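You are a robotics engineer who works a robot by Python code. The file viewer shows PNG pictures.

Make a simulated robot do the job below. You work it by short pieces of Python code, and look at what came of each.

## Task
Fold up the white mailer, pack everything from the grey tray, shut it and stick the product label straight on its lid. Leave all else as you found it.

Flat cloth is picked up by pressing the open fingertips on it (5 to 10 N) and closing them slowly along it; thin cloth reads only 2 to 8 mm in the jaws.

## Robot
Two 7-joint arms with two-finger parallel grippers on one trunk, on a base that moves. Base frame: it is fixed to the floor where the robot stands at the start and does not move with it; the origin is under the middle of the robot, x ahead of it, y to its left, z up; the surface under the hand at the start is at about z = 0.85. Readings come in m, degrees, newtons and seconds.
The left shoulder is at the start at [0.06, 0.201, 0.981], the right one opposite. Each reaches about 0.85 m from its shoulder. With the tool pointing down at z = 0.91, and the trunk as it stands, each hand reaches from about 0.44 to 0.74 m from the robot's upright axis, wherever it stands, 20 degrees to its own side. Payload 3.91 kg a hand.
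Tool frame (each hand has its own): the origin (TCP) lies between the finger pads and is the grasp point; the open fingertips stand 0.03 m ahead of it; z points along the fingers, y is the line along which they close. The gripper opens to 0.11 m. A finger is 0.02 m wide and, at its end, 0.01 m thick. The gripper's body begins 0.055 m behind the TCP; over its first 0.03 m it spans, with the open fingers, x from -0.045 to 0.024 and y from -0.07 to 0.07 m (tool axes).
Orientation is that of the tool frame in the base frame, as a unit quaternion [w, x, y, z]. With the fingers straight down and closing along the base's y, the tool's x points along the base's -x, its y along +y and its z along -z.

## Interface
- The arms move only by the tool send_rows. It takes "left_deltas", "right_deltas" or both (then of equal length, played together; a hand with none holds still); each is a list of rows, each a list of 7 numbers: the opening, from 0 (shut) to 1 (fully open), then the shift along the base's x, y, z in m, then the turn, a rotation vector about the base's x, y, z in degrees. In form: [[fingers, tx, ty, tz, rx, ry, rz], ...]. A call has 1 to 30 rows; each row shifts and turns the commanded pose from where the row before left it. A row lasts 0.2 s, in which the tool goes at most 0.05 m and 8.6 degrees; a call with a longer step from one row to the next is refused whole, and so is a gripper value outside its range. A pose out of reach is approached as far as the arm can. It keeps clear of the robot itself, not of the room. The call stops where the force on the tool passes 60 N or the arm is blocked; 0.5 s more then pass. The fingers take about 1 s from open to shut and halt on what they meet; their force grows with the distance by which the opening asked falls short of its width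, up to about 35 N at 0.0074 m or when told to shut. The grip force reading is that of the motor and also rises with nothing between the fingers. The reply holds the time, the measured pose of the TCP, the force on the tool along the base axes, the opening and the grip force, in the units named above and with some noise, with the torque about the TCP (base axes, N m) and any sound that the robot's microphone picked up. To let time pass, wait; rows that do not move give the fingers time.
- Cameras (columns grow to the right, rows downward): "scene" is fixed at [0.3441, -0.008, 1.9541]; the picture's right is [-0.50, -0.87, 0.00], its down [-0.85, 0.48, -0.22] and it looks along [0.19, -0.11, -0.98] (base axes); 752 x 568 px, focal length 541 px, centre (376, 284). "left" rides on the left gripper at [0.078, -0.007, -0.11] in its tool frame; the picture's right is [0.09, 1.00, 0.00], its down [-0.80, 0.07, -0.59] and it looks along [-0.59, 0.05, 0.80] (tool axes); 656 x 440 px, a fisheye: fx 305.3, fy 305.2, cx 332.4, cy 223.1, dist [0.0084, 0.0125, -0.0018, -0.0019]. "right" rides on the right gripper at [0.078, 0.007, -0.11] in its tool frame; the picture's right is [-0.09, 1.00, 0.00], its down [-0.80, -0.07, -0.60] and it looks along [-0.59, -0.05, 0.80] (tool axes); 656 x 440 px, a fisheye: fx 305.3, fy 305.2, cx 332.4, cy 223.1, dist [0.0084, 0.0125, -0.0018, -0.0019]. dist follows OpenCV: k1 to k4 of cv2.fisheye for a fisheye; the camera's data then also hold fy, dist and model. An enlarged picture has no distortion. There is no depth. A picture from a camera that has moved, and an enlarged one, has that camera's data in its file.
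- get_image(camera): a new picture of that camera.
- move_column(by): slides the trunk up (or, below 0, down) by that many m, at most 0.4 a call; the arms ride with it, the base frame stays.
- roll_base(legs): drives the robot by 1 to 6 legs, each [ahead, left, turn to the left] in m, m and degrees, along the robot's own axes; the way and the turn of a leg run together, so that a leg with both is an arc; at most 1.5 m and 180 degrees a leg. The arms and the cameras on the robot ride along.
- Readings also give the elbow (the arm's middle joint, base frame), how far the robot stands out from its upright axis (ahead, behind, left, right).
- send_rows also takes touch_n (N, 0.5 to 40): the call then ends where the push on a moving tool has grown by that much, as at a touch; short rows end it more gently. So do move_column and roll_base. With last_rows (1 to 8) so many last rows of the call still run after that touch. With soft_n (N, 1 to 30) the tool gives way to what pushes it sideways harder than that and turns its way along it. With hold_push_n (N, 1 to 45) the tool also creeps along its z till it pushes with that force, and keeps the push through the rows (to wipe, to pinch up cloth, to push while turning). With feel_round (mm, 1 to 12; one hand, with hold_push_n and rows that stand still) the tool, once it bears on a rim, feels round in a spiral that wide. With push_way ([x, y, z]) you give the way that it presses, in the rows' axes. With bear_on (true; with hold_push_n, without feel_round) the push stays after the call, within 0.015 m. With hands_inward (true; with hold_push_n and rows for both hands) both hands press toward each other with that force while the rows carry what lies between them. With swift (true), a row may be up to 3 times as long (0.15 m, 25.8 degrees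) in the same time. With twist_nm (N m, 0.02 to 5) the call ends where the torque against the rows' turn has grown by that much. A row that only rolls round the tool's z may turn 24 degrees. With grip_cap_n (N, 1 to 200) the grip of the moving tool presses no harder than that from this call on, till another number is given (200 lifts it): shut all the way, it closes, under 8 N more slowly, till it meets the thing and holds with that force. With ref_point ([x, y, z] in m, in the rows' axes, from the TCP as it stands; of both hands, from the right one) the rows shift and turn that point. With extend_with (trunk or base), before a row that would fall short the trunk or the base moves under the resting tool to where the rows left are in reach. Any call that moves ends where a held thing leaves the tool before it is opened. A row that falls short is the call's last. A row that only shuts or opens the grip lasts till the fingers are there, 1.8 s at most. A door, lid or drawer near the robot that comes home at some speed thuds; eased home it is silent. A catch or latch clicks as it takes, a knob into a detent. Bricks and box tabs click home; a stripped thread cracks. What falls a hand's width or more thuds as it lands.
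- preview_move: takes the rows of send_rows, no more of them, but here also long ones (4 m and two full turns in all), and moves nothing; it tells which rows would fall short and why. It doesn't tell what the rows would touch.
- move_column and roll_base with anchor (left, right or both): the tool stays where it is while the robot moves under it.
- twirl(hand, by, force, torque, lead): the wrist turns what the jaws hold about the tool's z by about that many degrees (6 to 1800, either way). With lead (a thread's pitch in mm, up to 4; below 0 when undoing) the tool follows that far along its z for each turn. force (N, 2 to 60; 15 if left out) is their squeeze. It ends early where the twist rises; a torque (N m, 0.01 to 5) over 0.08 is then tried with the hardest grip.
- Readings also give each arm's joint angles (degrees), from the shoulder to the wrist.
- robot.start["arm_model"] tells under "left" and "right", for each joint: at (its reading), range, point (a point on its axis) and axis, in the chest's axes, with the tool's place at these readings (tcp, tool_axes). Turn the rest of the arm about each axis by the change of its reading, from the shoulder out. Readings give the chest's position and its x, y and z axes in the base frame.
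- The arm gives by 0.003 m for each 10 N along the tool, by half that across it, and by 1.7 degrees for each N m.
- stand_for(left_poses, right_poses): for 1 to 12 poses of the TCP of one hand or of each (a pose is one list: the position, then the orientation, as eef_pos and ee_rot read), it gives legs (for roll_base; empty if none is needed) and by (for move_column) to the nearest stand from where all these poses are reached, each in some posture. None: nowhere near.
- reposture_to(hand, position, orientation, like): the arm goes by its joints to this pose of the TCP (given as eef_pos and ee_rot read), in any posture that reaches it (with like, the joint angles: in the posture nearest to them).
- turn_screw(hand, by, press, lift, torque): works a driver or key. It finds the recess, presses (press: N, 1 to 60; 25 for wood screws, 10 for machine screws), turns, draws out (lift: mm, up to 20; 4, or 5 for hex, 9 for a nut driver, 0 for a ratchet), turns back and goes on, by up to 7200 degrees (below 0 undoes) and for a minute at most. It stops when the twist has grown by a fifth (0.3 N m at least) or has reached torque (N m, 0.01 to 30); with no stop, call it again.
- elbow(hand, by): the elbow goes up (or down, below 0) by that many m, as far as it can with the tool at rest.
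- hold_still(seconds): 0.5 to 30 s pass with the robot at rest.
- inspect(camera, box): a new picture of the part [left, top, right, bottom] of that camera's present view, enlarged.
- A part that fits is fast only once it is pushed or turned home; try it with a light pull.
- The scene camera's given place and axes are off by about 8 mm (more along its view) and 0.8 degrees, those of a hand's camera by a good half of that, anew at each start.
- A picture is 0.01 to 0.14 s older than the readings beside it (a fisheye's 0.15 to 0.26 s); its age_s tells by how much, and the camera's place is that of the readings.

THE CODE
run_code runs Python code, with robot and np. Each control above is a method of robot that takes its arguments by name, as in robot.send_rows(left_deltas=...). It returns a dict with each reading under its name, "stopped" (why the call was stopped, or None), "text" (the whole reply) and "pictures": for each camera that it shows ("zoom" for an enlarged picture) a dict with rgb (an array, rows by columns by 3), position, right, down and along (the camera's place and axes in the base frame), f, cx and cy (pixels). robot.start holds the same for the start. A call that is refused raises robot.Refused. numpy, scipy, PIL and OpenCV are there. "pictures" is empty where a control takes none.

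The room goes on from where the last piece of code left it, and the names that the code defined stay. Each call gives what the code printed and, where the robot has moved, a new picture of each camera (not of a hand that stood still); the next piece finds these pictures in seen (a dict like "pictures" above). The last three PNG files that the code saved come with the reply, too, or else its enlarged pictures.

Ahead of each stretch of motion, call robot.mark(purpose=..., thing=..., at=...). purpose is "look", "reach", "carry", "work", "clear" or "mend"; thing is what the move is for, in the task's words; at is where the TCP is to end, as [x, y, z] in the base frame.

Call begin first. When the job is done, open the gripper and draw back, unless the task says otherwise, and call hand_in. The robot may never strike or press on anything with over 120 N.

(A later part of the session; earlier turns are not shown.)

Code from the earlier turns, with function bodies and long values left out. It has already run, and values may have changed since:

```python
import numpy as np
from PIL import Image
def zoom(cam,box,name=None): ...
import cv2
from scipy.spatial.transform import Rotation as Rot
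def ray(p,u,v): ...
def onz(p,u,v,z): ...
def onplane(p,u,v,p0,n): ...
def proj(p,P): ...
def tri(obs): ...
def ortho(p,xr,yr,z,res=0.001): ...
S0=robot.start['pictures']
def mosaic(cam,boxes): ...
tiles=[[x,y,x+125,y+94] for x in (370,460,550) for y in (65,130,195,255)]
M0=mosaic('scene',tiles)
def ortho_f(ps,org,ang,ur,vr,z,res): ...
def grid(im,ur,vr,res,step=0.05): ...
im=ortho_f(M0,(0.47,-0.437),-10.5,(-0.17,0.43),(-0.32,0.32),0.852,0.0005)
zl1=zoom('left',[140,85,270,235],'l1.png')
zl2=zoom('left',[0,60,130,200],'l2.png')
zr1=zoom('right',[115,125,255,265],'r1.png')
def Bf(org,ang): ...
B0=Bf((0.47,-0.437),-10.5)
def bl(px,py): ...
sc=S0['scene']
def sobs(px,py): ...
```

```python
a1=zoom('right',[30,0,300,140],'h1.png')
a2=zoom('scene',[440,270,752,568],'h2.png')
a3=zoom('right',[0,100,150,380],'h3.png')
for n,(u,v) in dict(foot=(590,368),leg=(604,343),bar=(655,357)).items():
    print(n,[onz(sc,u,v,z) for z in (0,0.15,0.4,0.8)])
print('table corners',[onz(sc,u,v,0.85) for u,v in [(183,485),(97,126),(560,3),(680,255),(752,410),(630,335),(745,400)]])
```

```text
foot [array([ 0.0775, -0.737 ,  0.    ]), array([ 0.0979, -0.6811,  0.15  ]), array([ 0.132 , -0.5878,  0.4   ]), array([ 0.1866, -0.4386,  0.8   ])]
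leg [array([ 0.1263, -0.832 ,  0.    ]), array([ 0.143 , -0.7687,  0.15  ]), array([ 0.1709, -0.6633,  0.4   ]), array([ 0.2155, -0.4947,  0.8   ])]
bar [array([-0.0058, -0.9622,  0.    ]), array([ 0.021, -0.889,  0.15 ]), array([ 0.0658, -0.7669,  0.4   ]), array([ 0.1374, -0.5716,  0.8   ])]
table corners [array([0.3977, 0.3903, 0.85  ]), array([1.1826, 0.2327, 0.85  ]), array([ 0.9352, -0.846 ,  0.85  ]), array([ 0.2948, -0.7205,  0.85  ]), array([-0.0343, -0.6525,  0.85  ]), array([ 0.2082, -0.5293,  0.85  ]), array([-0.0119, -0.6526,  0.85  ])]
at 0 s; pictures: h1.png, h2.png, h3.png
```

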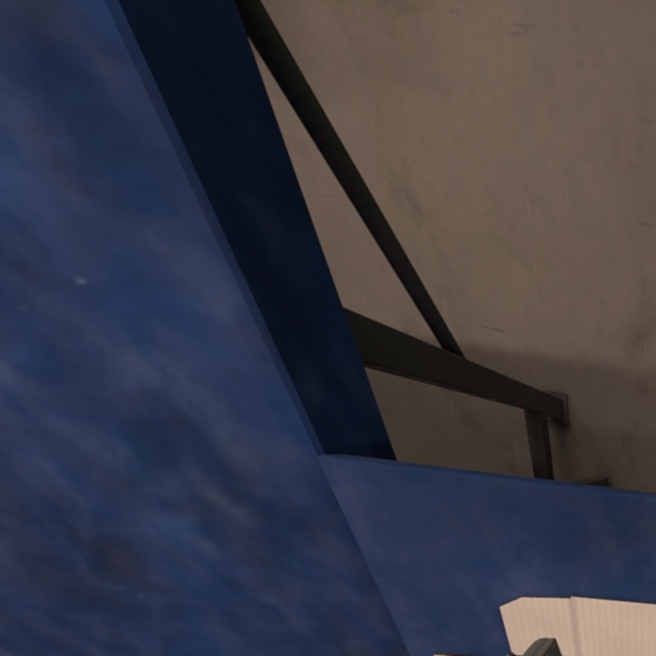

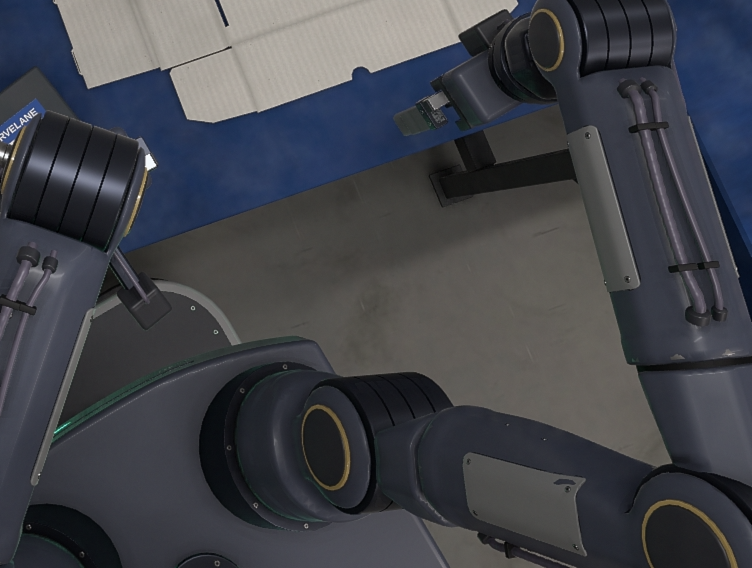

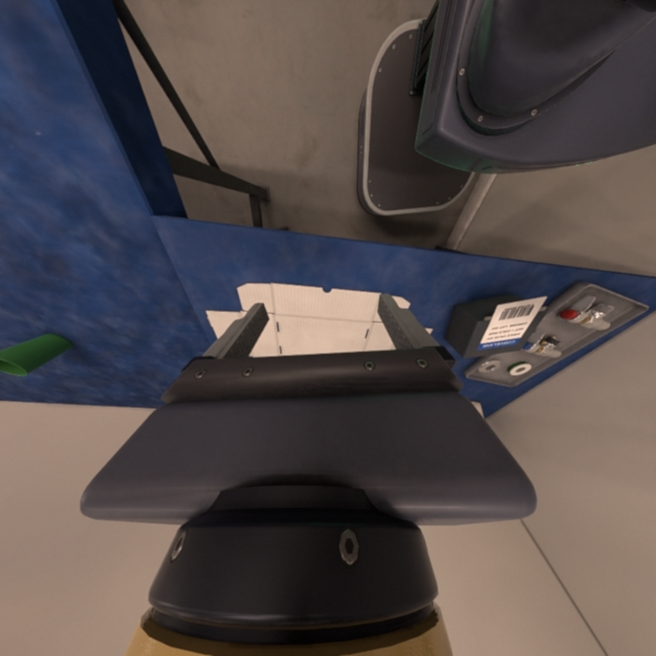

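```python
from scipy.optimize import least_squares
AM=robot.start['arm_model']
def rv(ax,a):
    ax=np.asarray(ax,float); ax=ax/np.linalg.norm(ax); K=np.array([[0,-ax[2],ax[1]],[ax[2],0,-ax[0]],[-ax[1],ax[0],0]])
    a=np.radians(a); return np.eye(3)+np.sin(a)*K+(1-np.cos(a))*K@K
def fk(h,q,pts=False):
    m=AM[h]; R=np.eye(3); t=np.zeros(3); P=[]; A=[]
    for i in range(7):
        p=np.array(m['point'][i]); P.append(R@p+t); A.append(R@np.array(m['axis'][i]))
        Ri=rv(m['axis'][i],q[i]-m['at'][i]); t=R@(p-Ri@p)+t; R=R@Ri
    T=R@np.array(m['tcp'])+t; Rt=R@np.array(m['tool_axes']).T
    return (T,Rt,np.array(P),np.array(A)) if pts else (T,Rt)
def ik(h,p,R,q0,iters=60):
    m=AM[h]; lo,hi=np.array(m['range']).T; lo=lo+2; hi=hi-2; q=np.array(q0,float)
    for it in range(iters):
        T,Rt,P,A=fk(h,q,True)
        e=np.r_[p-T,0.3*Rot.from_matrix(R@Rt.T).as_rotvec()]
        if np.linalg.norm(e)<2e-4: break
        J=np.vstack([np.cross(A,T-P).T,0.3*A.T])
        free=np.ones(7)
        for _ in range(3):
            Jf=J*free; dq=Jf.T@np.linalg.solve(Jf@Jf.T+1e-4*np.eye(6),e)
            blk=((q<=lo+1e-6)&(dq<0))|((q>=hi-1e-6)&(dq>0))
            if not blk.any(): break
            free[blk]=0
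        dq=np.degrees(dq); dq*=min(1,15/max(np.abs(dq).max(),1e-9))
        q=np.clip(q+dq,lo,hi)
    return q,np.linalg.norm(e)
RD=np.array([[-1,0,0],[0,1,0],[0,0,-1.]])
X,Y,Z=np.eye(3)
# reach map, tool down, tips at the table, by trunk height
for dz in (0,0.08,0.15):
    print('trunk',dz)
    for x in (0.25,0.3,0.35,0.4,0.5,0.6,0.65,0.7,0.75):
        row=[]
        for y in (0.1,0,-0.1,-0.2,-0.3,-0.4):
            q,e=ik('right',np.array([x,y,0.88-0.98-dz]),RD,AM['right']['at'])
            row.append('%4s(%3d,%3d)'%('ok' if e<1e-3 else '--',q[3],q[5]))
        print(x,*row)
for uv in [(440,465),(535,455),(500,447)]: print([onz(sc,*uv,z) for z in (0.7,0.8,0.85)])
print(tri([(a2,310,340),(a3,418,152)]))
```

```text
trunk 0
0.25   ok(110, 61)   ok(126, 56)   ok(136, 50)   ok(141, 46)   ok(137, 46)   ok(126, 46)
0.3   ok(104, 63)   ok(119, 57)   ok(128, 52)   ok(132, 48)   ok(128, 47)   ok(119, 48)
0.35   ok( 96, 65)   ok(111, 59)   ok(120, 54)   ok(123, 51)   ok(120, 49)   ok(111, 50)
0.4   ok( 88, 67)   ok(102, 61)   ok(110, 57)   ok(113, 54)   ok(110, 53)   ok(102, 54)
0.5   ok( 66, 74)   ok( 80, 68)   ok( 88, 64)   ok( 91, 61)   ok( 88, 61)   ok( 80, 62)
0.6   ok( 30, 87)   ok( 51, 79)   ok( 61, 74)   ok( 64, 72)   ok( 61, 72)   ok( 51, 75)
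0.65   --(  4, 95)   ok( 26, 88)   ok( 41, 82)   ok( 45, 80)   ok( 41, 81)   ok( 26, 86)
0.7   --(  4, 91)   --(  4, 94)   --(  4, 96)   ok(  5, 96)   --(  4, 96)   --(  4, 94)
0.75   --(  4, 86)   --(  4, 89)   --(  4, 91)   --(  4, 92)   --(  4, 91)   --(  4, 89)
trunk 0.08
0.25   ok(113, 49)   ok(129, 42)   ok(141, 36)   ok(145, 30)   ok(141, 26)   ok(129, 28)
0.3   ok(107, 51)   ok(122, 44)   ok(132, 38)   ok(136, 33)   ok(132, 30)   ok(122, 32)
0.35   ok( 99, 54)   ok(114, 47)   ok(123, 41)   ok(126, 36)   ok(123, 35)   ok(114, 36)
0.4   ok( 91, 57)   ok(105, 50)   ok(113, 44)   ok(116, 41)   ok(113, 39)   ok(105, 41)
0.5   ok( 69, 64)   ok( 83, 58)   ok( 91, 53)   ok( 94, 50)   ok( 91, 49)   ok( 83, 52)
0.6   ok( 35, 78)   ok( 54, 69)   ok( 64, 64)   ok( 67, 62)   ok( 64, 62)   ok( 54, 66)
0.65   --(  4, 89)   ok( 32, 78)   ok( 45, 72)   ok( 49, 70)   ok( 45, 71)   ok( 32, 76)
0.7   --(  4, 85)   --(  4, 88)   ok(  6, 89)   ok( 18, 83)   ok(  6, 89)   --(  4, 88)
0.75   --(  4, 80)   --(  4, 83)   --(  4, 85)   --(  4, 86)   --(  4, 85)   --(  4, 83)
trunk 0.15
0.25   ok(113, 40)   ok(129, 31)   ok(140, 24)   ok(145, 17)   ok(140,  4)   ok(129, 13)
0.3   ok(106, 42)   ok(121, 34)   ok(132, 25)   ok(135, 17)   ok(132, 14)   ok(121, 19)
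0.35   ok( 99, 45)   ok(113, 37)   ok(122, 29)   ok(126, 23)   ok(123, 22)   ok(113, 25)
0.4   ok( 90, 48)   ok(104, 40)   ok(113, 34)   ok(116, 29)   ok(113, 28)   ok(104, 31)
0.5   ok( 69, 57)   ok( 83, 50)   ok( 91, 44)   ok( 94, 41)   ok( 91, 41)   ok( 83, 43)
0.6   ok( 34, 71)   ok( 54, 63)   ok( 63, 57)   ok( 66, 55)   ok( 63, 55)   ok( 54, 59)
0.65   --(  4, 83)   ok( 31, 72)   ok( 44, 66)   ok( 48, 63)   ok( 44, 64)   ok( 31, 70)
0.7   --(  4, 79)   --(  4, 82)   ok(  4, 84)   ok( 17, 78)   ok(  4, 84)   --(  4, 82)
0.75   --(  4, 75)   --(  4, 78)   --(  4, 79)   --(  4, 80)   --(  4, 79)   --(  4, 77)
[array([ 0.1617, -0.0668,  0.7   ]), array([ 0.1763, -0.0621,  0.8   ]), array([ 0.1835, -0.0598,  0.85  ])]
[array([ 0.0755, -0.2609,  0.7   ]), array([ 0.0969, -0.2407,  0.8   ]), array([ 0.1076, -0.2306,  0.85  ])]
[array([ 0.1283, -0.2026,  0.7   ]), array([ 0.1455, -0.1871,  0.8   ]), array([ 0.1541, -0.1793,  0.85  ])]
(array([ 0.1234, -0.2301,  0.7515]), [0.0097, 0.0097])
at 0 s; pictures: none, as the robot has not moved
```

```python
def q2R(q): return Rot.from_quat([q[1],q[2],q[3],q[0]]).as_matrix()
def R2q(R):
    q=Rot.from_matrix(R).as_quat(); return [float(q[3]),float(q[0]),float(q[1]),float(q[2])]
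ST=dict(robot.start)
def mpose(h,r=None):
    r=r or ST; return np.array(r[h+'_eef_pos'],float),q2R(r[h+'_ee_rot'])
def prev1(h,p,R,op=1.0):
    p0,R0=mpose(h); d=p-p0; w=Rot.from_matrix(R@R0.T).as_rotvec(degrees=True)
    r=robot.preview_move(**{h+'_deltas':[[op,*map(float,d),*map(float,w)]]})
    return r
for x,y,yaw in [(0.40,-0.12,0),(0.35,-0.12,0),(0.30,-0.12,0),(0.38,-0.12,90),(0.33,-0.12,90),(0.38,-0.12,-90),(0.62,-0.25,0),(0.68,-0.2,0)]:
    r=prev1('right',np.array([x,y,0.88]),rv(Z,yaw)@RD); print(x,y,yaw,r['text'])
print(r.keys())
```

```text
0.4 -0.12 0 right hand would fall short: row 1 (row 1: the arm would meet the other arm; short by 0.05 m and 0.0 degrees; the last pose is in reach with the trunk moved by 0.05 m; with extend_with the robot looks for a place from which the rows are in reach)
0.35 -0.12 0 right hand would fall short: row 1 (row 1: the arm would meet the other arm; short by 0.037 m and 0.0 degrees; the last pose is in reach with the trunk moved by 0.05 m; with extend_with the robot looks for a place from which the rows are in reach)
0.3 -0.12 0 every row is in reach
0.38 -0.12 90 right hand would fall short: row 1 (row 1: the arm would meet the other arm; short by 0.045 m and 11.0 degrees; the last pose is in reach with the trunk moved by 0.05 m; with extend_with the robot looks for a place from which the rows are in reach)
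0.33 -0.12 90 every row is in reach
0.38 -0.12 -90 right hand would fall short: row 1 (row 1: the arm would meet the other arm; short by 0.047 m and 11.0 degrees; the last pose is in reach with the trunk moved by 0.05 m; with extend_with the robot looks for a place from which the rows are in reach)
0.62 -0.25 0 every row is in reach
0.68 -0.2 0 every row is in reach
dict_keys(['stopped', 'text', 'every row is in reach', 'pictures'])
at 0 s; pictures: scene
```

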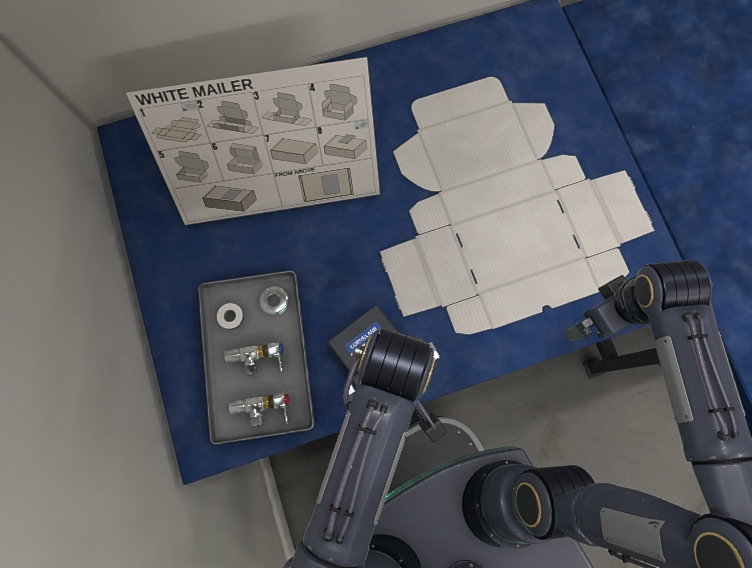

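```python
ref_im=ortho_f(M0,(0.47,-0.437),-10.5,(-0.17,0.43),(-0.32,0.32),0.852,0.0005)
ref_g=cv2.cvtColor(ref_im,cv2.COLOR_RGB2GRAY).astype(np.float32)
FE=[(402,703),(402,768),(402,871),(402,936),(869,704),(869,769),(869,872),(869,937),
    (67,672),(67,965),(1203,675),(1203,967),(246,541),(246,1098),(1025,543),(1025,1099),
    (636,1114),(246,985),(1025,986),(246,654),(1025,656),(274,257),(997,260),(412,200),(858,202),(430,62),(840,63),(410,500),(862,502)]
def snap_tiles(cam,pts3,base,size=110):
    # enlarged tiles that cover the given points
    uv=proj(base,np.array(pts3)); h,w=base['rgb'].shape[:2]
    todo=[i for i in range(len(uv)) if 8<uv[i,0]<w-8 and 8<uv[i,1]<h-8]; out=[]
    while todo:
        c=uv[todo[0]]; near=[i for i in todo if np.abs(uv[i]-c).max()<size*0.6]
        c=(uv[near].min(0)+uv[near].max(0))/2
        s=max(size,np.ptp(uv[near],axis=0).max()+40)
        b=[int(max(0,c[0]-s/2)),int(max(0,c[1]-s/2)),int(min(w,c[0]+s/2)),int(min(h,c[1]+s/2))]
        out.append((zoom(cam,b),near)); todo=[i for i in todo if i not in near]
    return out
def match_feats(cam,base,ids=None,shift=(0,0),hw=22,sr=36,thr=0.8):
    ids=ids or list(range(len(FE))); res=[]
    pts=[bl(*FE[i]) for i in ids]
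    for p,near in snap_tiles(cam,pts,base):
        for j in near:
            i=ids[j]; px,py=FE[i]; n=hw+sr
            gx,gy=np.meshgrid(np.arange(-n,n+1)+px+shift[0],np.arange(-n,n+1)+py+shift[1])
            U=0.43-gy*0.0005; V=0.32-gx*0.0005; c,s=np.cos(np.radians(-10.5)),np.sin(np.radians(-10.5))
            P=np.stack([0.47+c*U-s*V,-0.437+s*U+c*V,np.full(U.shape,0.852)],-1)
            uv=proj(p,P).astype(np.float32)
            g=cv2.remap(p['rgb'][...,0].astype(np.float32),uv[...,0],uv[...,1],cv2.INTER_LINEAR,borderMode=cv2.BORDER_REPLICATE)
            T=ref_im[py-hw:py+hw+1,px-hw:px+hw+1,0].astype(np.float32)
            m=cv2.matchTemplate(g,T,cv2.TM_CCOEFF_NORMED); _,mx,_,(a,b)=cv2.minMaxLoc(m)
            if mx<thr or a in(0,2*sr) or b in (0,2*sr): continue
            da=0.5*(m[b,a-1]-m[b,a+1])/(m[b,a-1]-2*m[b,a]+m[b,a+1]); db=0.5*(m[b-1,a]-m[b+1,a])/(m[b-1,a]-2*m[b,a]+m[b+1,a])
            dx,dy=a+da-sr+shift[0],b+db-sr+shift[1]
            res.append((i,bl(px+dx,py+dy),round(mx,2),round(dx,1),round(dy,1),{k:np.array(p[k]) for k in('position','right','down','along')}))
    return res
OBS=[]
for cam in('left','right'):
    res=match_feats(cam,S0[cam],shift=(12,-10))
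    print(cam,[(r[0],r[2],r[3],r[4]) for r in res])
    OBS.append((cam,res))
fl=zoom('left',[170,130,270,230],'f1.png'); fl2=zoom('left',[400,145,500,245],'f2.png')
fr=zoom('right',[160,150,260,250]); fr2=zoom('right',[400,135,500,235],'f3.png')
```

```text
left [(1, 0.99, np.float32(3.3), np.float32(-10.1)), (2, 0.99, np.float32(4.2), np.float32(-10.6)), (3, 0.98, np.float32(4.5), np.float32(-10.9)), (4, 0.96, np.float32(0.4), np.float32(-15.8)), (5, 0.96, np.float32(0.3), np.float32(-16.1)), (6, 0.97, np.float32(0.4), np.float32(-16.0)), (7, 0.97, np.float32(0.6), np.float32(-16.8)), (10, 0.99, np.float32(-1.1), np.float32(-20.3)), (14, 0.98, np.float32(-0.4), np.float32(-18.0)), (20, 0.97, np.float32(-0.5), np.float32(-17.7)), (28, 0.94, np.float32(-0.4), np.float32(-15.9)), (8, 1.0, np.float32(5.0), np.float32(-5.9)), (9, 0.99, np.float32(8.3), np.float32(-7.1)), (13, 0.99, np.float32(7.3), np.float32(-10.9)), (17, 0.98, np.float32(6.6), np.float32(-9.3)), (15, 1.0, np.float32(-0.1), np.float32(-19.9)), (18, 0.98, np.float32(-0.5), np.float32(-18.9)), (16, 0.99, np.float32(3.8), np.float32(-15.0)), (22, 0.99, np.float32(-0.6), np.float32(-20.4)), (24, 0.99, np.float32(-1.3), np.float32(-18.5)), (26, 0.99, np.float32(-0.8), np.float32(-20.3))]
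right [(2, 0.99, np.float32(15.8), np.float32(-22.8)), (3, 0.99, np.float32(15.8), np.float32(-21.8)), (5, 0.98, np.float32(25.4), np.float32(-24.5)), (6, 1.0, np.float32(24.9), np.float32(-21.9)), (7, 1.0, np.float32(24.8), np.float32(-21.1)), (9, 0.97, np.float32(7.6), np.float32(-21.7)), (13, 1.0, np.float32(12.0), np.float32(-19.1)), (11, 0.99, np.float32(30.8), np.float32(-19.4)), (15, 1.0, np.float32(27.3), np.float32(-17.7)), (18, 0.9, np.float32(28.3), np.float32(-19.4)), (16, 1.0, np.float32(20.0), np.float32(-18.2))]
at 0 s; pictures: f1.png, f2.png, f3.png
```

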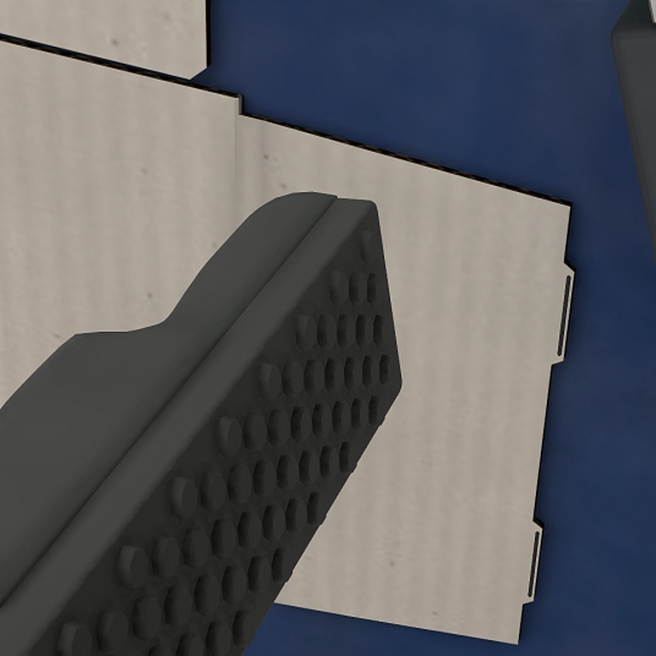

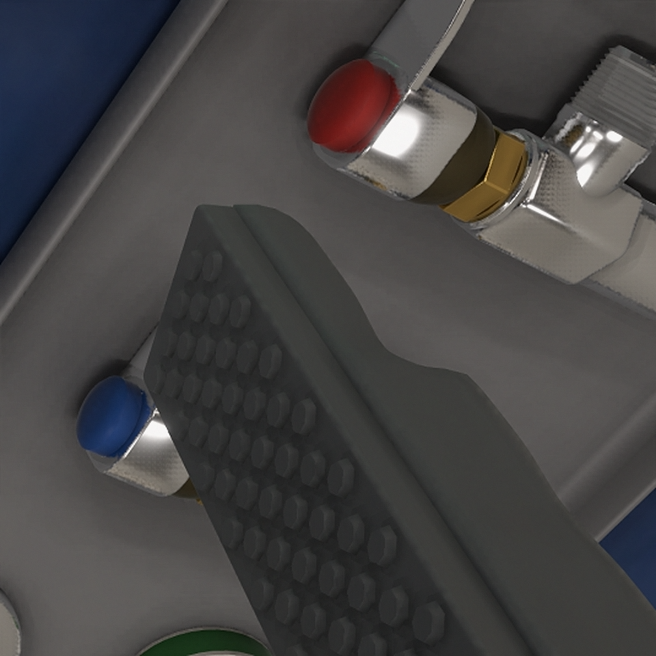

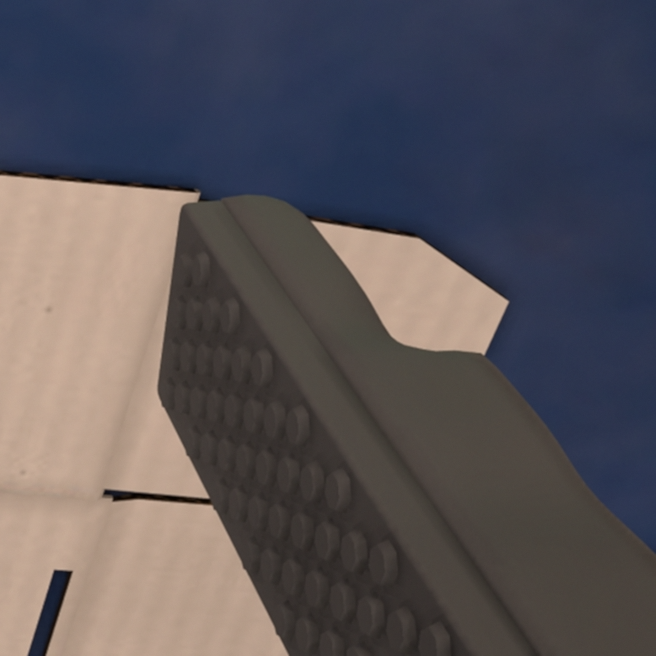

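```python
def tool_pt(h,p,u,v,yplane,r=None):
    T,R=mpose(h,r); o,d=ray(p,u,v); o=R.T@(o-T); d=R.T@d
    return o+d*(yplane-o[1])/d[1]
for h,p,pts,y in [('left',fl,[(377,201),(402,386)],-0.055),('left',fl2,[(196,205),(144,381)],0.055),('right',fr2,[(182,203),(158,393)],0.055),('right',zr1,[(488,280),(529,391)],-0.055)]:
    print(h,y,[tool_pt(h,p,*uv,y) for uv in pts])
START=dict(robot.start)
def upd(r,show=True):
    global ST
    for k,v in r.items():
        if k not in('pictures','text'): ST[k]=v
    if show: print(r['text'])
    return r
robot.mark(purpose='reach',thing='white mailer',at=[0.37,-0.41,1.138])
r=upd(robot.roll_base(legs=[[0.03,-0.288,-10.5]]))
```

```text
left -0.055 [array([ 0.0161, -0.055 ,  0.0269]), array([-0.0021, -0.055 ,  0.0265])]
left 0.055 [array([0.0111, 0.055 , 0.0381]), array([-0.0084,  0.055 ,  0.037 ])]
right 0.055 [array([0.0056, 0.055 , 0.0436]), array([-0.0169,  0.055 ,  0.044 ])]
right -0.055 [array([ 0.0228, -0.055 ,  0.0096]), array([ 0.006 , -0.055 ,  0.0093])]
t: 2.3
left_eef_pos: [0.3629, -0.4062, 1.1374]
left_ee_rot: [0.0, 0.092, 0.996, 0.001]
left_contact_force: [-0.1, -0.2, -0.1]
left_wrist_torque: [0.01, -0.01, 0.01]
left_gripper_width: 0.1097
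left_finger_force: 0.0
left_joint angles: [-50.3, 29.7, -2.2, 67.5, -12.2, 97.9, 48.2]
left_elbow: [0.2013, -0.1406, 1.3056]
right_eef_pos: [0.2136, -0.7485, 1.0664]
right_ee_rot: [-0.001, 0.092, 0.996, 0.0]
right_contact_force: [-0.3, 0.1, -0.3]
right_wrist_torque: [0.02, -0.03, 0.02]
right_gripper_width: 0.1099
right_finger_force: 0.0
right_joint angles: [25.6, -10.6, 1.8, 97.9, -18.0, 84.6, -23.4]
right_elbow: [-0.0426, -0.5726, 1.3019]
trunk travel left (down, up): [-0.425, 0.165]
robot x, y, heading: [0.0028, -0.2888, -10.5]
stands out: [0.428, 0.287, 0.297, 0.484]
chest position: [0.0053, -0.2889, 0.9817]
chest axes: [[0.9832, -0.1828, -0.0011], [0.1828, 0.9832, 0.0012], [0.0009, -0.0014, 1.0]]
at 2 s; pictures: scene, right, left
```

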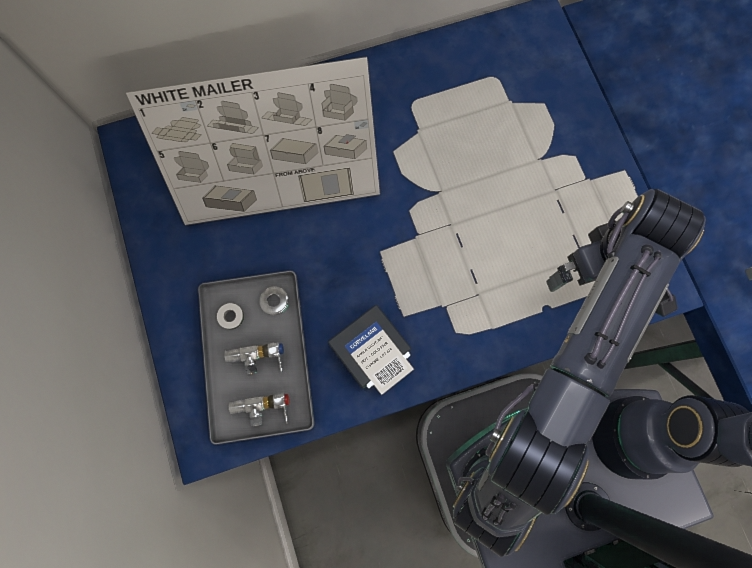

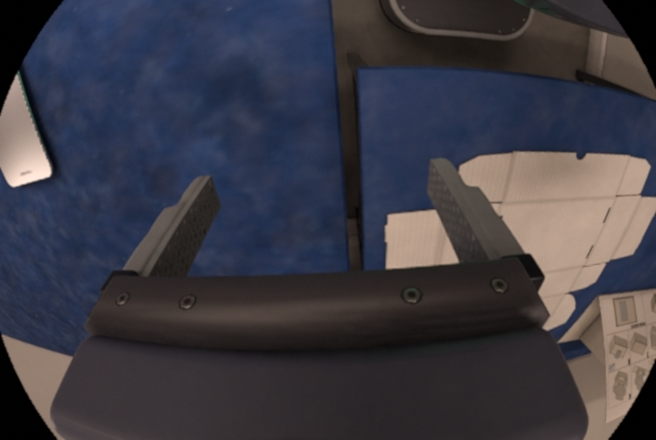

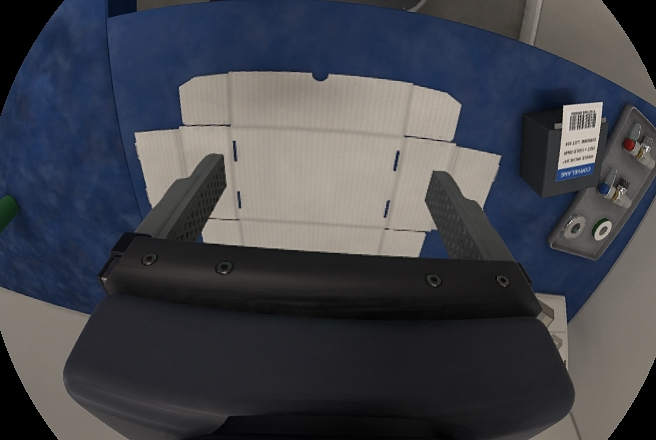

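```python
S1=dict(seen)
for cam in('left','right'):
    res=match_feats(cam,S1[cam],shift=(12,-10))
    print(cam,[(r[0],r[2],float(r[3]),float(r[4])) for r in res])
    OBS.append((cam,res))
def Cm(p): return np.stack([p['right'],p['down'],p['along']],1)
def corr(p,x):
    C=Cm(p); Cn=C@Rot.from_rotvec(x[3:6]).as_matrix(); q=dict(p)
    q['position']=np.array(p['position'])+C@x[:3]; q['right'],q['down'],q['along']=Cn.T
    return q
# fingertip corner observations (camera-frame rays)
def cray(p,u,v): return Cm(p).T@ray(p,u,v)[1]
FT={'left':[(cray(fl,377,201),(1,-1)),(cray(fl,402,386),(-1,-1)),(cray(fl2,196,205),(1,1)),(cray(fl2,144,381),(-1,1))],
    'right':[(cray(fr2,182,203),(1,1)),(cray(fr2,158,393),(-1,1)),(cray(zr1,488,280),(1,-1)),(cray(zr1,529,391),(-1,-1))]}
NOM={}
for h in('left','right'):
    T,R=mpose(h,START); p=S0[h]; NOM[h]=dict(position=R.T@(p['position']-T),right=R.T@p['right'],down=R.T@p['down'],along=R.T@p['along'])
    print(h,NOM[h])
NOM['left']['position']=np.array([0.078,-0.007,-0.11]); NOM['right']['position']=np.array([0.078,0.007,-0.11])
SC_R=[cray(sc,*proj(sc,bl(*f))) for f in FE]
def ba(zprior=(0.852,0.004),extra=None):
    nO=len(OBS)
    def unpack(x): return dict(scene=x[0:6],left=x[6:12],right=x[12:18]),x[18],x[19:22],x[22:].reshape(nO,6)
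    def pts(cal,z):
        s=corr(sc,cal['scene']); d=(Cm(s)@np.array(SC_R).T).T
        return s['position']+d*((z-s['position'][2])/d[:,2])[:,None]
    def f(x):
        cal,z,ft,pe=unpack(x); P=pts(cal,z); r=[]
        for k,(cam,res) in enumerate(OBS):
            for i,Q,_,_,_,p in res:
                d=Cm(p).T@(Q-p['position']); d/=np.linalg.norm(d)
                q=corr(p,cal[cam]+pe[k]); e=Cm(q).T@(P[i]-q['position']); n=np.linalg.norm(e); e/=n
                r+=list(np.cross(d,e)*n/0.0005)
            r+=list(pe[k][:3]/0.0005)+list(pe[k][3:]/0.001)
        for h in FT:
            q=corr(NOM[h],cal[h])
            for d,(sx,sy) in FT[h]:
                e=Cm(q).T@(np.array([sx*ft[0],sy*ft[1],ft[2]])-q['position']); n=np.linalg.norm(e)
                r+=list(np.cross(d,e/n)*n/0.0003)
        r+=[(ft[0]-0.0095)/0.0007,(ft[1]-0.055)/0.0007,(ft[2]-0.0295)/0.0007,(z-zprior[0])/zprior[1]]
        r+=list(cal['scene'][:3]/np.array([0.006,0.006,0.012]))+list(cal['scene'][3:]/0.01)
        for h in('left','right'): r+=list(cal[h][:3]/0.004)+list(cal[h][3:]/0.007)
        if extra: r+=extra(P)
        return np.array(r)
    x0=np.zeros(22+6*nO); x0[18]=0.852; x0[19:22]=[0.0095,0.055,0.0295]
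    s=least_squares(f,x0,loss='soft_l1',x_scale=0.003)
    cal,z,ft,pe=unpack(s.x); cov=np.linalg.inv(s.jac.T@s.jac)
    print('rms',np.sqrt(np.mean(s.fun**2)),'z',z,'+-',np.sqrt(cov[18,18]),'tip',ft)
    for k in cal: print(k,cal[k][:3]*1000,np.degrees(cal[k][3:]))
    print('pose errs',pe[:,:3]*1000,np.degrees(pe[:,3:]))
    return cal,z,pts(cal,z)
CAL,ZB,PB=ba()
ctr=PB[:8].mean(0); dv=PB[:4].mean(0)-PB[4:8].mean(0)
print(ctr,np.degrees(np.arctan2(-dv[0],dv[1])),np.linalg.norm(dv))
```

```text
left [(0, 0.99, 7.800000190734863, -8.899999618530273), (1, 0.98, 8.399999618530273, -8.899999618530273), (2, 0.99, 10.0, -9.699999809265137), (12, 0.94, 6.199999809265137, -3.200000047683716), (19, 0.99, 7.900000095367432, -6.900000095367432), (3, 0.98, 10.600000381469727, -9.600000381469727), (13, 0.99, 14.100000381469727, -9.899999618530273), (17, 0.99, 13.0, -8.300000190734863), (4, 0.99, 5.300000190734863, -15.100000381469727), (5, 0.98, 5.699999809265137, -14.899999618530273), (6, 0.98, 6.599999904632568, -15.399999618530273), (14, 0.94, 3.700000047683716, -5.800000190734863), (7, 0.99, 7.0, -15.899999618530273), (15, 1.0, 6.800000190734863, -19.100000381469727), (18, 0.99, 6.199999809265137, -18.100000381469727), (9, 0.99, 13.5, -6.199999809265137), (10, 0.82, 4.400000095367432, -0.800000011920929), (11, 1.0, 4.800000190734863, -20.0), (16, 0.99, 11.100000381469727, -14.300000190734863)]
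right [(0, 0.95, 10.699999809265137, -29.200000762939453), (1, 0.95, 10.600000381469727, -29.299999237060547), (2, 0.95, 10.399999618530273, -26.600000381469727), (3, 0.96, 10.300000190734863, -26.399999618530273), (8, 0.98, 2.9000000953674316, -32.29999923706055), (12, 0.97, 6.699999809265137, -34.5), (17, 0.96, 6.800000190734863, -25.5), (19, 0.95, 7.5, -31.200000762939453), (21, 0.97, 7.699999809265137, -40.70000076293945), (27, 0.94, 12.800000190734863, -33.0), (11, 0.99, 25.600000381469727, -23.700000762939453), (15, 0.95, 21.399999618530273, -21.899999618530273), (16, 0.99, 14.600000381469727, -22.299999237060547)]
left {'position': array([ 0.0783, -0.0062, -0.1082]), 'right': array([0.0884, 0.9961, 0.0018]), 'down': array([-0.8002,  0.0721, -0.5953]), 'along': array([-0.5932,  0.0512,  0.8035])}
right {'position': array([ 0.079 ,  0.006 , -0.1097]), 'right': array([-0.0889,  0.996 ,  0.    ]), 'down': array([-0.7998, -0.0713, -0.596 ]), 'along': array([-0.5936, -0.053 ,  0.803 ])}
rms 1.1587115110871298 z 0.8496813337999956 +- 0.002179148375480227 tip [0.0097 0.0556 0.0294]
scene [-4.6632  2.5397  1.7833] [ 0.4284  0.171  -0.6277]
left [ 2.8452  5.0348 -0.4883] [ 0.3065 -0.0844  0.0457]
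right [5.7686 0.3862 6.9309] [ 0.144   0.3019 -0.5947]
pose errs [[ 0.0905  0.15    0.1951]
 [-0.2064 -0.703   0.2497]
 [-0.2991  0.1389 -0.3017]
 [ 0.362   0.1327 -0.2135]] [[ 0.0177  0.0272  0.0283]
 [ 0.0374 -0.0387 -0.0026]
 [-0.0232 -0.0417 -0.0295]
 [-0.0193  0.0598 -0.0148]]
[ 0.4997 -0.4426  0.8497] -9.95289882371898 0.23499402801421634
at 2 s; pictures: 080_zoom.png, 081_zoom.png, 082_zoom.png
```

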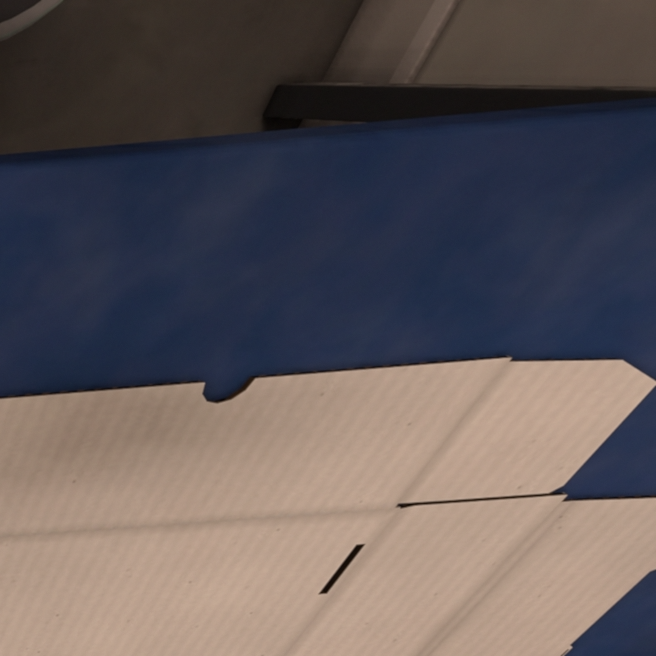

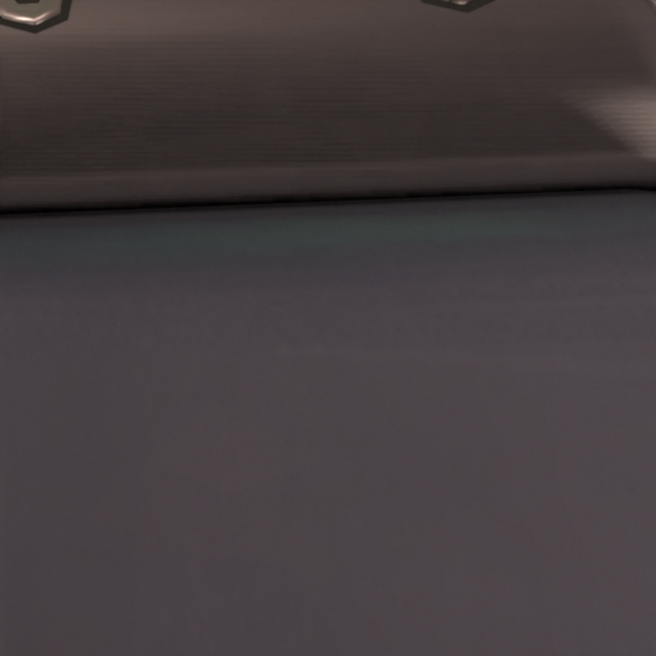

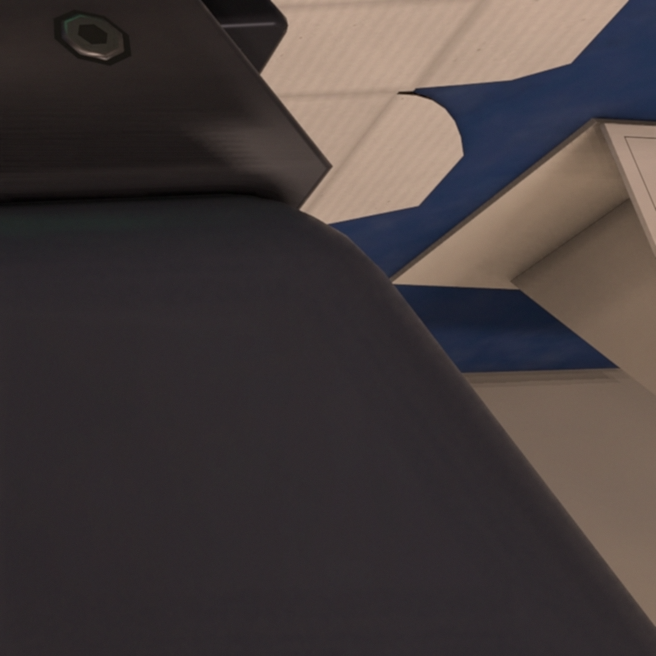

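```python
OBS=[(c,[r for r in res if r[2]>=0.95]) for c,res in OBS]
CAL,ZB,PB=ba()
def cc(cam,p): return corr(p,CAL[cam])
ctr=PB[:8].mean(0); dv=PB[:4].mean(0)-PB[4:8].mean(0); ANG=np.degrees(np.arctan2(-dv[0],dv[1]))
print(ctr,ANG,np.linalg.norm(dv))
def remap_pt(px,py):
    s=cc('scene',sc); uv=proj(sc,bl(px,py)); P=onz(s,*uv,ZB); return (rv(Z,ANG).T@(P-ctr))[:2]
for n,pp in dict(frontedgeL=(400,1134),frontedgeR=(860,1134),frontcrease=(640,979),backcrease=(640,660),lidcrease=(640,506),tuckcrease=(640,196),tuckedge=(640,53),
   earL=(246,1040),earR=(1025,1040),earcreaseL=(395,1050),earcreaseR=(877,1050),sidecreaseL=(388,820),sidecreaseR=(883,820),strip1L=(231,820),strip2L=(219,820),strip1R=(1039,820),strip2R=(1051,820),
   innerL=(67,820),innerR=(1203,820),tabL=(61,735),tabR=(1209,737),wingcL=(411,350),wingcR=(860,350),wingL=(274,310),wingR=(997,310),tuckL=(421,150),tuckR=(850,150),outerback=(300,658),outerfront=(300,980),innerback=(67,672),innerfront=(67,965)).items():
    print(n,remap_pt(*pp))
a=zoom('left',[420,90,520,190],'a.png')
a=zoom('left',[215,60,335,180],'b.png')
a=zoom('right',[300,50,460,280],'c.png')
```

```text
rms 0.35611946810405065 z 0.8495784763289693 +- 0.0021956071892566802 tip [0.0097 0.0557 0.0294]
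scene [-2.8911  1.4032  0.5744] [ 0.3692  0.0716 -0.6224]
left [ 2.7822  5.1297 -0.5349] [ 0.3353 -0.0657  0.064 ]
right [5.7553 0.407  6.9461] [ 0.1556  0.3059 -0.5901]
pose errs [[ 0.1347  0.1763  0.0924]
 [-0.2224 -0.7466  0.2515]
 [-0.3588  0.1771 -0.2177]
 [ 0.401   0.0807 -0.1727]] [[ 0.0042  0.0326  0.0142]
 [ 0.0362 -0.0348 -0.0056]
 [-0.0106 -0.0486 -0.0131]
 [-0.0161  0.0546 -0.011 ]]
[ 0.4997 -0.4426  0.8496] -9.959491452640123 0.23496214024790302
frontedgeL [-0.1579  0.1185]
frontedgeR [-0.1576 -0.1128]
frontcrease [-0.0799 -0.0022]
backcrease [ 0.0805 -0.0023]
lidcrease [ 0.158  -0.0024]
tuckcrease [ 0.3142 -0.0026]
tuckedge [ 0.3863 -0.0026]
earL [-0.1108  0.1958]
earR [-0.1102 -0.196 ]
earcreaseL [-0.1157  0.121 ]
earcreaseR [-0.1154 -0.1214]
sidecreaseL [-0.0002  0.1245]
sidecreaseR [ 0.0003 -0.1246]
strip1L [-0.0004  0.2033]
strip2L [-0.0004  0.2094]
strip1R [ 0.0005 -0.2032]
strip2R [ 0.0005 -0.2093]
innerL [-0.0006  0.2857]
innerR [ 0.0006 -0.286 ]
tabL [0.0421 0.2887]
tabR [ 0.0424 -0.2891]
wingcL [0.2362 0.1128]
wingcR [ 0.2369 -0.1134]
wingL [0.2561 0.1817]
wingR [ 0.2573 -0.1825]
tuckL [0.337  0.1077]
tuckR [ 0.3378 -0.1085]
outerback [0.0811 0.1687]
outerfront [-0.0807  0.1687]
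innerback [0.0738 0.2857]
innerfront [-0.0733  0.2856]
at 2 s; pictures: a.png, b.png, c.png
```

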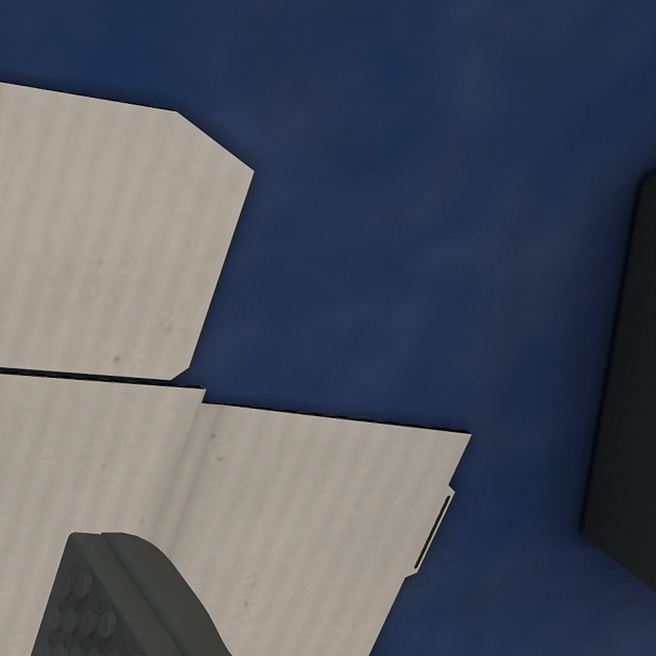

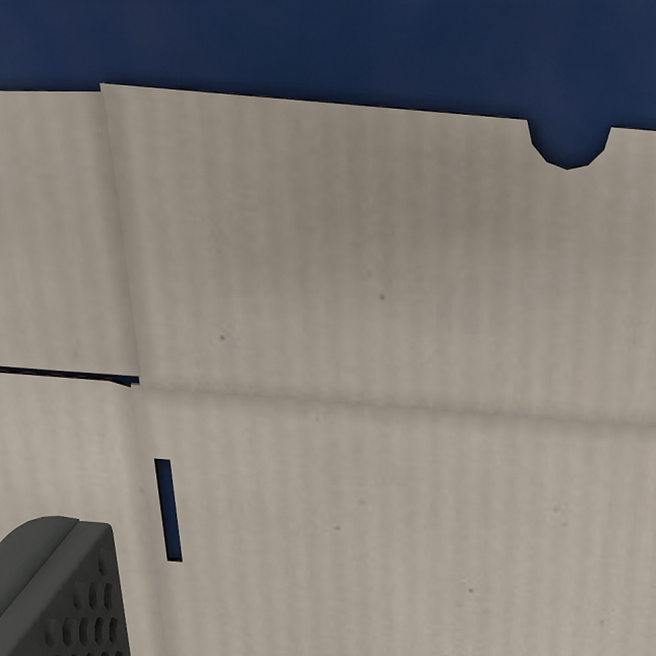

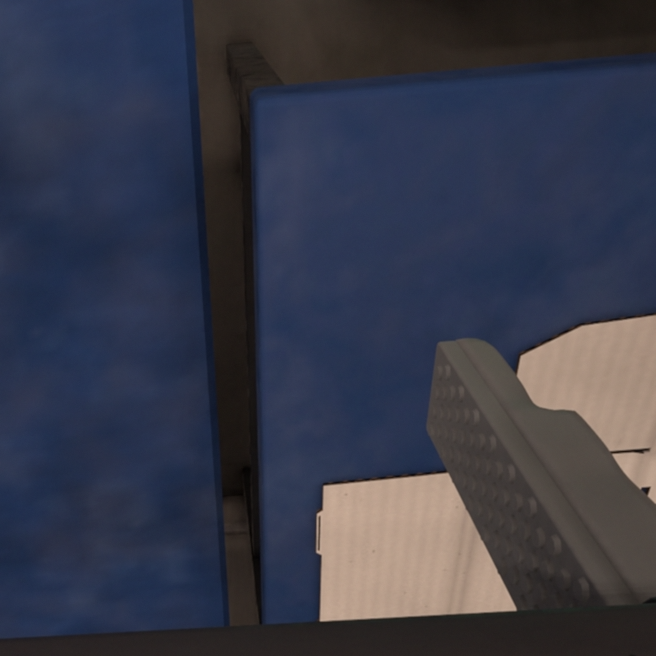

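```python
from scipy.interpolate import CubicSpline, PchipInterpolator
from scipy.spatial.transform import RotationSpline, Slerp
def tool_ptx(h,p,u,v,xp,r):
    T,R=mpose(h,r); o,d=ray(cc(h,p),u,v); o=R.T@(o-T); d=R.T@d
    return o+d*(xp-o[0])/d[0]
for xp in (0.024,0.03,0.04): print(xp,[tool_ptx('right',a3,*uv,xp,START) for uv in [(80,508),(537,508),(165,402),(463,392)]])
BO=np.array([0.4997,-0.4426,0.850]); BA=-9.96
def W(u,v,w): return BO+rv(Z,BA)@np.array([u,v,w],float)
def toB(P): return (np.asarray(P)-BO)@rv(Z,BA)
def RB(yaw=0,pitch=0,roll=0):
    # box-frame orientation: yaw about w first; pitch>0 points the fingers forward (+u); roll>0 points them to the left (+v)
    return rv(Z,BA)@rv(X,roll)@rv(Y,-pitch)@rv(Z,yaw)@RD
def tcp_for(P,R,tp): return np.asarray(P)-R@np.asarray(tp,float)
CP={h:mpose(h) for h in('left','right')}; OP={'left':1.0,'right':1.0}
def sync(*hs):
    for h in hs or ('left','right'): CP[h]=mpose(h)
def rang(R1,R2): return np.degrees(Rot.from_matrix(R2@R1.T).magnitude())
def spline(h,wps,n=None,vmax=0.04,wmax=7.0,ease=True,start=None):
    # wps: list of (p,R,op); smooth path from the commanded pose
    s0=start or (CP[h][0],CP[h][1],OP[h]); L=[s0]+list(wps)
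    d=[max(np.linalg.norm(b[0]-a[0])/vmax,rang(a[1],b[1])/wmax,abs(b[2]-a[2])*4,1e-3) for a,b in zip(L,L[1:])]
    t=np.r_[0,np.cumsum(d)]
    Ps=PchipInterpolator(t,np.array([toB(x[0]) for x in L])); Os=PchipInterpolator(t,[x[2] for x in L]); Rs=Slerp(t,Rot.from_matrix([x[1] for x in L]))
    n0=int(np.ceil(t[-1]*(1.15 if ease else 1)+(1 if ease else 0))); n=max(n or 0,n0)
    while True:
        s=np.arange(1,n+1)/n
        if ease:
            vv=np.minimum(1,np.minimum((np.arange(n)+1)/2.5,(n-np.arange(n))/2.5)); s=np.cumsum(vv)/vv.sum()
        tt=np.clip(s*t[-1],0,t[-1]); out=[(W(*Ps(x)),Rs(x).as_matrix(),float(np.clip(Os(x),0,1))) for x in tt]
        A=[s0]+out
        if all(np.linalg.norm(b[0]-a[0])<0.049 and rang(a[1],b[1])<8.5 for a,b in zip(A,A[1:])): return out
        n+=1
def torows(h,poses):
    p,R=CP[h]; rows=[]
    for q,S,o in poses:
        rows.append([float(o),*map(float,q-p),*map(float,Rot.from_matrix(S@R.T).as_rotvec(degrees=True))]); p,R=q,S
    return rows
def pad(h,poses,n):
    poses=list(poses); last=poses[-1] if poses else (CP[h][0],CP[h][1],OP[h])
    return poses+[last]*(n-len(poses))
def brief(r):
    s='t %.1f stopped %s'%(r['t'],r['stopped'])
    for h in('left','right'):
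        s+='\n %s B%s F%s w %.4f g %.1f err %s %.1fdeg'%(h,toB(r[h+'_eef_pos']),np.round(np.array(r[h+'_contact_force'])@rv(Z,BA),1),r[h+'_gripper_width'],r[h+'_finger_force'],np.round((toB(r[h+'_eef_pos'])-toB(CP[h][0]))*1000,1),rang(CP[h][1],q2R(r[h+'_ee_rot'])))
    known=('t:','left_','right_','trunk travel','robot x','stands out','chest ')
    ex=[l for l in r['text'].split('\n') if not l.startswith(known)]
    print(s,*(['\n  >> '+' | '.join(ex)] if ex else []))
def preview(left=None,right=None):
    n=max(len(left or []),len(right or [])); kw={}
    for h,ps in(('left',left),('right',right)):
        if ps:
            ps=pad(h,ps,n)
            if n>30: ps=[ps[int(round(i))] for i in np.linspace(0,n-1,30)]
            kw[h+'_deltas']=torows(h,ps)
    t=robot.preview_move(**kw)['text']; print('preview',n,t); return 'every row is in reach' in t
def play(left=None,right=None,quiet=False,**kw):
    n=max(len(left or []),len(right or [])); P={h:pad(h,ps,n) for h,ps in(('left',left),('right',right)) if ps}
    k=int(np.ceil(n/30)); cuts=[int(round(i*n/k)) for i in range(k+1)]
    for a,b in zip(cuts,cuts[1:]):
        r=robot.send_rows(**{h+'_deltas':torows(h,P[h][a:b]) for h in P},**kw); upd(r,False)
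        for h in P: CP[h]=P[h][b-1][:2]; OP[h]=P[h][b-1][2]
        if not quiet or r['stopped']: brief(r)
        if r['stopped']:
            sync(*P.keys()); break
    return r
def line(h,d,n,op=None):
    p,R=CP[h]; d=rv(Z,BA)@np.array(d,float); return [(p+d*(i+1)/n,R,OP[h] if op is None else op) for i in range(n)]
RL=RB(); RR=RB(yaw=90,pitch=2.2)
NEAR=(0,0.055,0.03)
Lw=[(W(0.0,0.10,0.12),RL,1),(W(0.03,0.115,0.037),RL,1)]
Rw=[(tcp_for(W(-0.17,-0.10,0.06),RR,NEAR),RB(yaw=80,pitch=2.2),1),(tcp_for(W(-0.164,-0.06,0.006),RR,NEAR),RR,1)]
Rp=spline('right',Rw); Lp=spline('left',Lw,n=len(Rp)-4)
preview(Lp,Rp)
def arc_front(th,r=0.0777,wz=0.0): return W(-0.0802-r*np.cos(np.radians(th)),-0.06,wz+r*np.sin(np.radians(th)))
test=[(tcp_for(arc_front(t,r),RR,NEAR),RR,1) for t,r in[(30,0.077),(60,0.07),(90,0.06),(130,0.06)]]
preview(Lp,Rp+test)
```

```text
0.024 [array([ 0.024 , -0.0502, -0.1008]), array([ 0.024 ,  0.0493, -0.1011]), array([ 0.024 , -0.0521, -0.0757]), array([ 0.024 ,  0.0519, -0.0764])]
0.03 [array([ 0.03  , -0.0428, -0.1012]), array([ 0.03  ,  0.0447, -0.1015]), array([ 0.03  , -0.0445, -0.0792]), array([ 0.03  ,  0.0471, -0.0798])]
0.04 [array([ 0.04  , -0.0305, -0.1019]), array([ 0.04  ,  0.0371, -0.1022]), array([ 0.04  , -0.0318, -0.0849]), array([ 0.04  ,  0.039 , -0.0854])]
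preview 17 every row is in reach
preview 21 every row is in reach
at 2 s; pictures: scene
```

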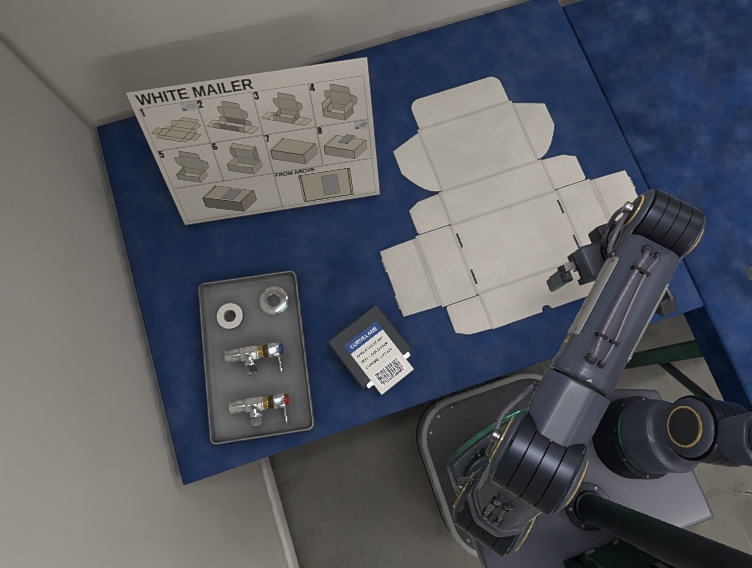

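```python
def mark(purpose,thing,P): robot.mark(purpose=purpose,thing=thing,at=[round(float(x),4) for x in P])
Lw=[(W(0.0,0.10,0.12),RL,1),(W(0.03,0.115,0.039),RL,1)]
Rw=[(tcp_for(W(-0.17,-0.10,0.06),RR,NEAR),RB(yaw=80,pitch=2.2),1),(tcp_for(W(-0.164,-0.06,0.008),RR,NEAR),RR,1)]
Rp=spline('right',Rw); Lp=spline('left',Lw,n=len(Rp)-4)
mark('reach','white mailer, front wall',Rp[-1][0])
r=play(Lp,Rp); print(r['text'])
```

```text
t 6.6 stopped None
 left B[0.03   0.1185 0.0398] F[-0.6 -0.4 -0.1] w 0.1097 g 0.3 err [-0.   3.5  0.8] 0.2deg
 right B[-0.1118 -0.0587  0.0402] F[-0.  -0.5 -0.4] w 0.1099 g 0.1 err [-1.6  1.3  0.1] 0.4deg 
  >> left joints allow a turn about the tool's z of: [220.0, -190.0] | right joints allow a turn about the tool's z of: [300.0, -150.0]
t: 6.6
left_eef_pos: [0.5497, -0.3311, 0.8898]
left_ee_rot: [0.0, 0.088, 0.996, 0.001]
left_contact_force: [-0.7, -0.3, -0.1]
left_wrist_torque: [0.0, -0.04, 0.0]
left_gripper_width: 0.1097
left_finger_force: 0.3
left_joint angles: [-24.4, 48.0, -7.4, 75.0, -14.9, 64.7, 26.8]
left_elbow: [0.3204, -0.1617, 1.2307]
right_eef_pos: [0.3794, -0.4811, 0.8902]
right_ee_rot: [0.011, -0.642, 0.767, -0.012]
right_contact_force: [-0.1, -0.5, -0.4]
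right_wrist_torque: [-0.01, 0.01, 0.01]
right_gripper_width: 0.1099
right_finger_force: 0.1
right_joint angles: [-1.0, 25.8, 21.9, 112.3, -35.7, 55.1, -45.5]
right_elbow: [0.1525, -0.6221, 1.2678]
left joints allow a turn about the tool's z of: [220.0, -190.0]
right joints allow a turn about the tool's z of: [300.0, -150.0]
trunk travel left (down, up): [-0.425, 0.165]
robot x, y, heading: [0.0028, -0.2887, -10.5]
stands out: [0.595, 0.287, 0.294, 0.377]
chest position: [0.0055, -0.2879, 0.9809]
chest axes: [[0.9832, -0.1826, -0.0021], [0.1826, 0.9832, 0.0004], [0.002, -0.0007, 1.0]]
at 7 s; pictures: scene, right, left
```

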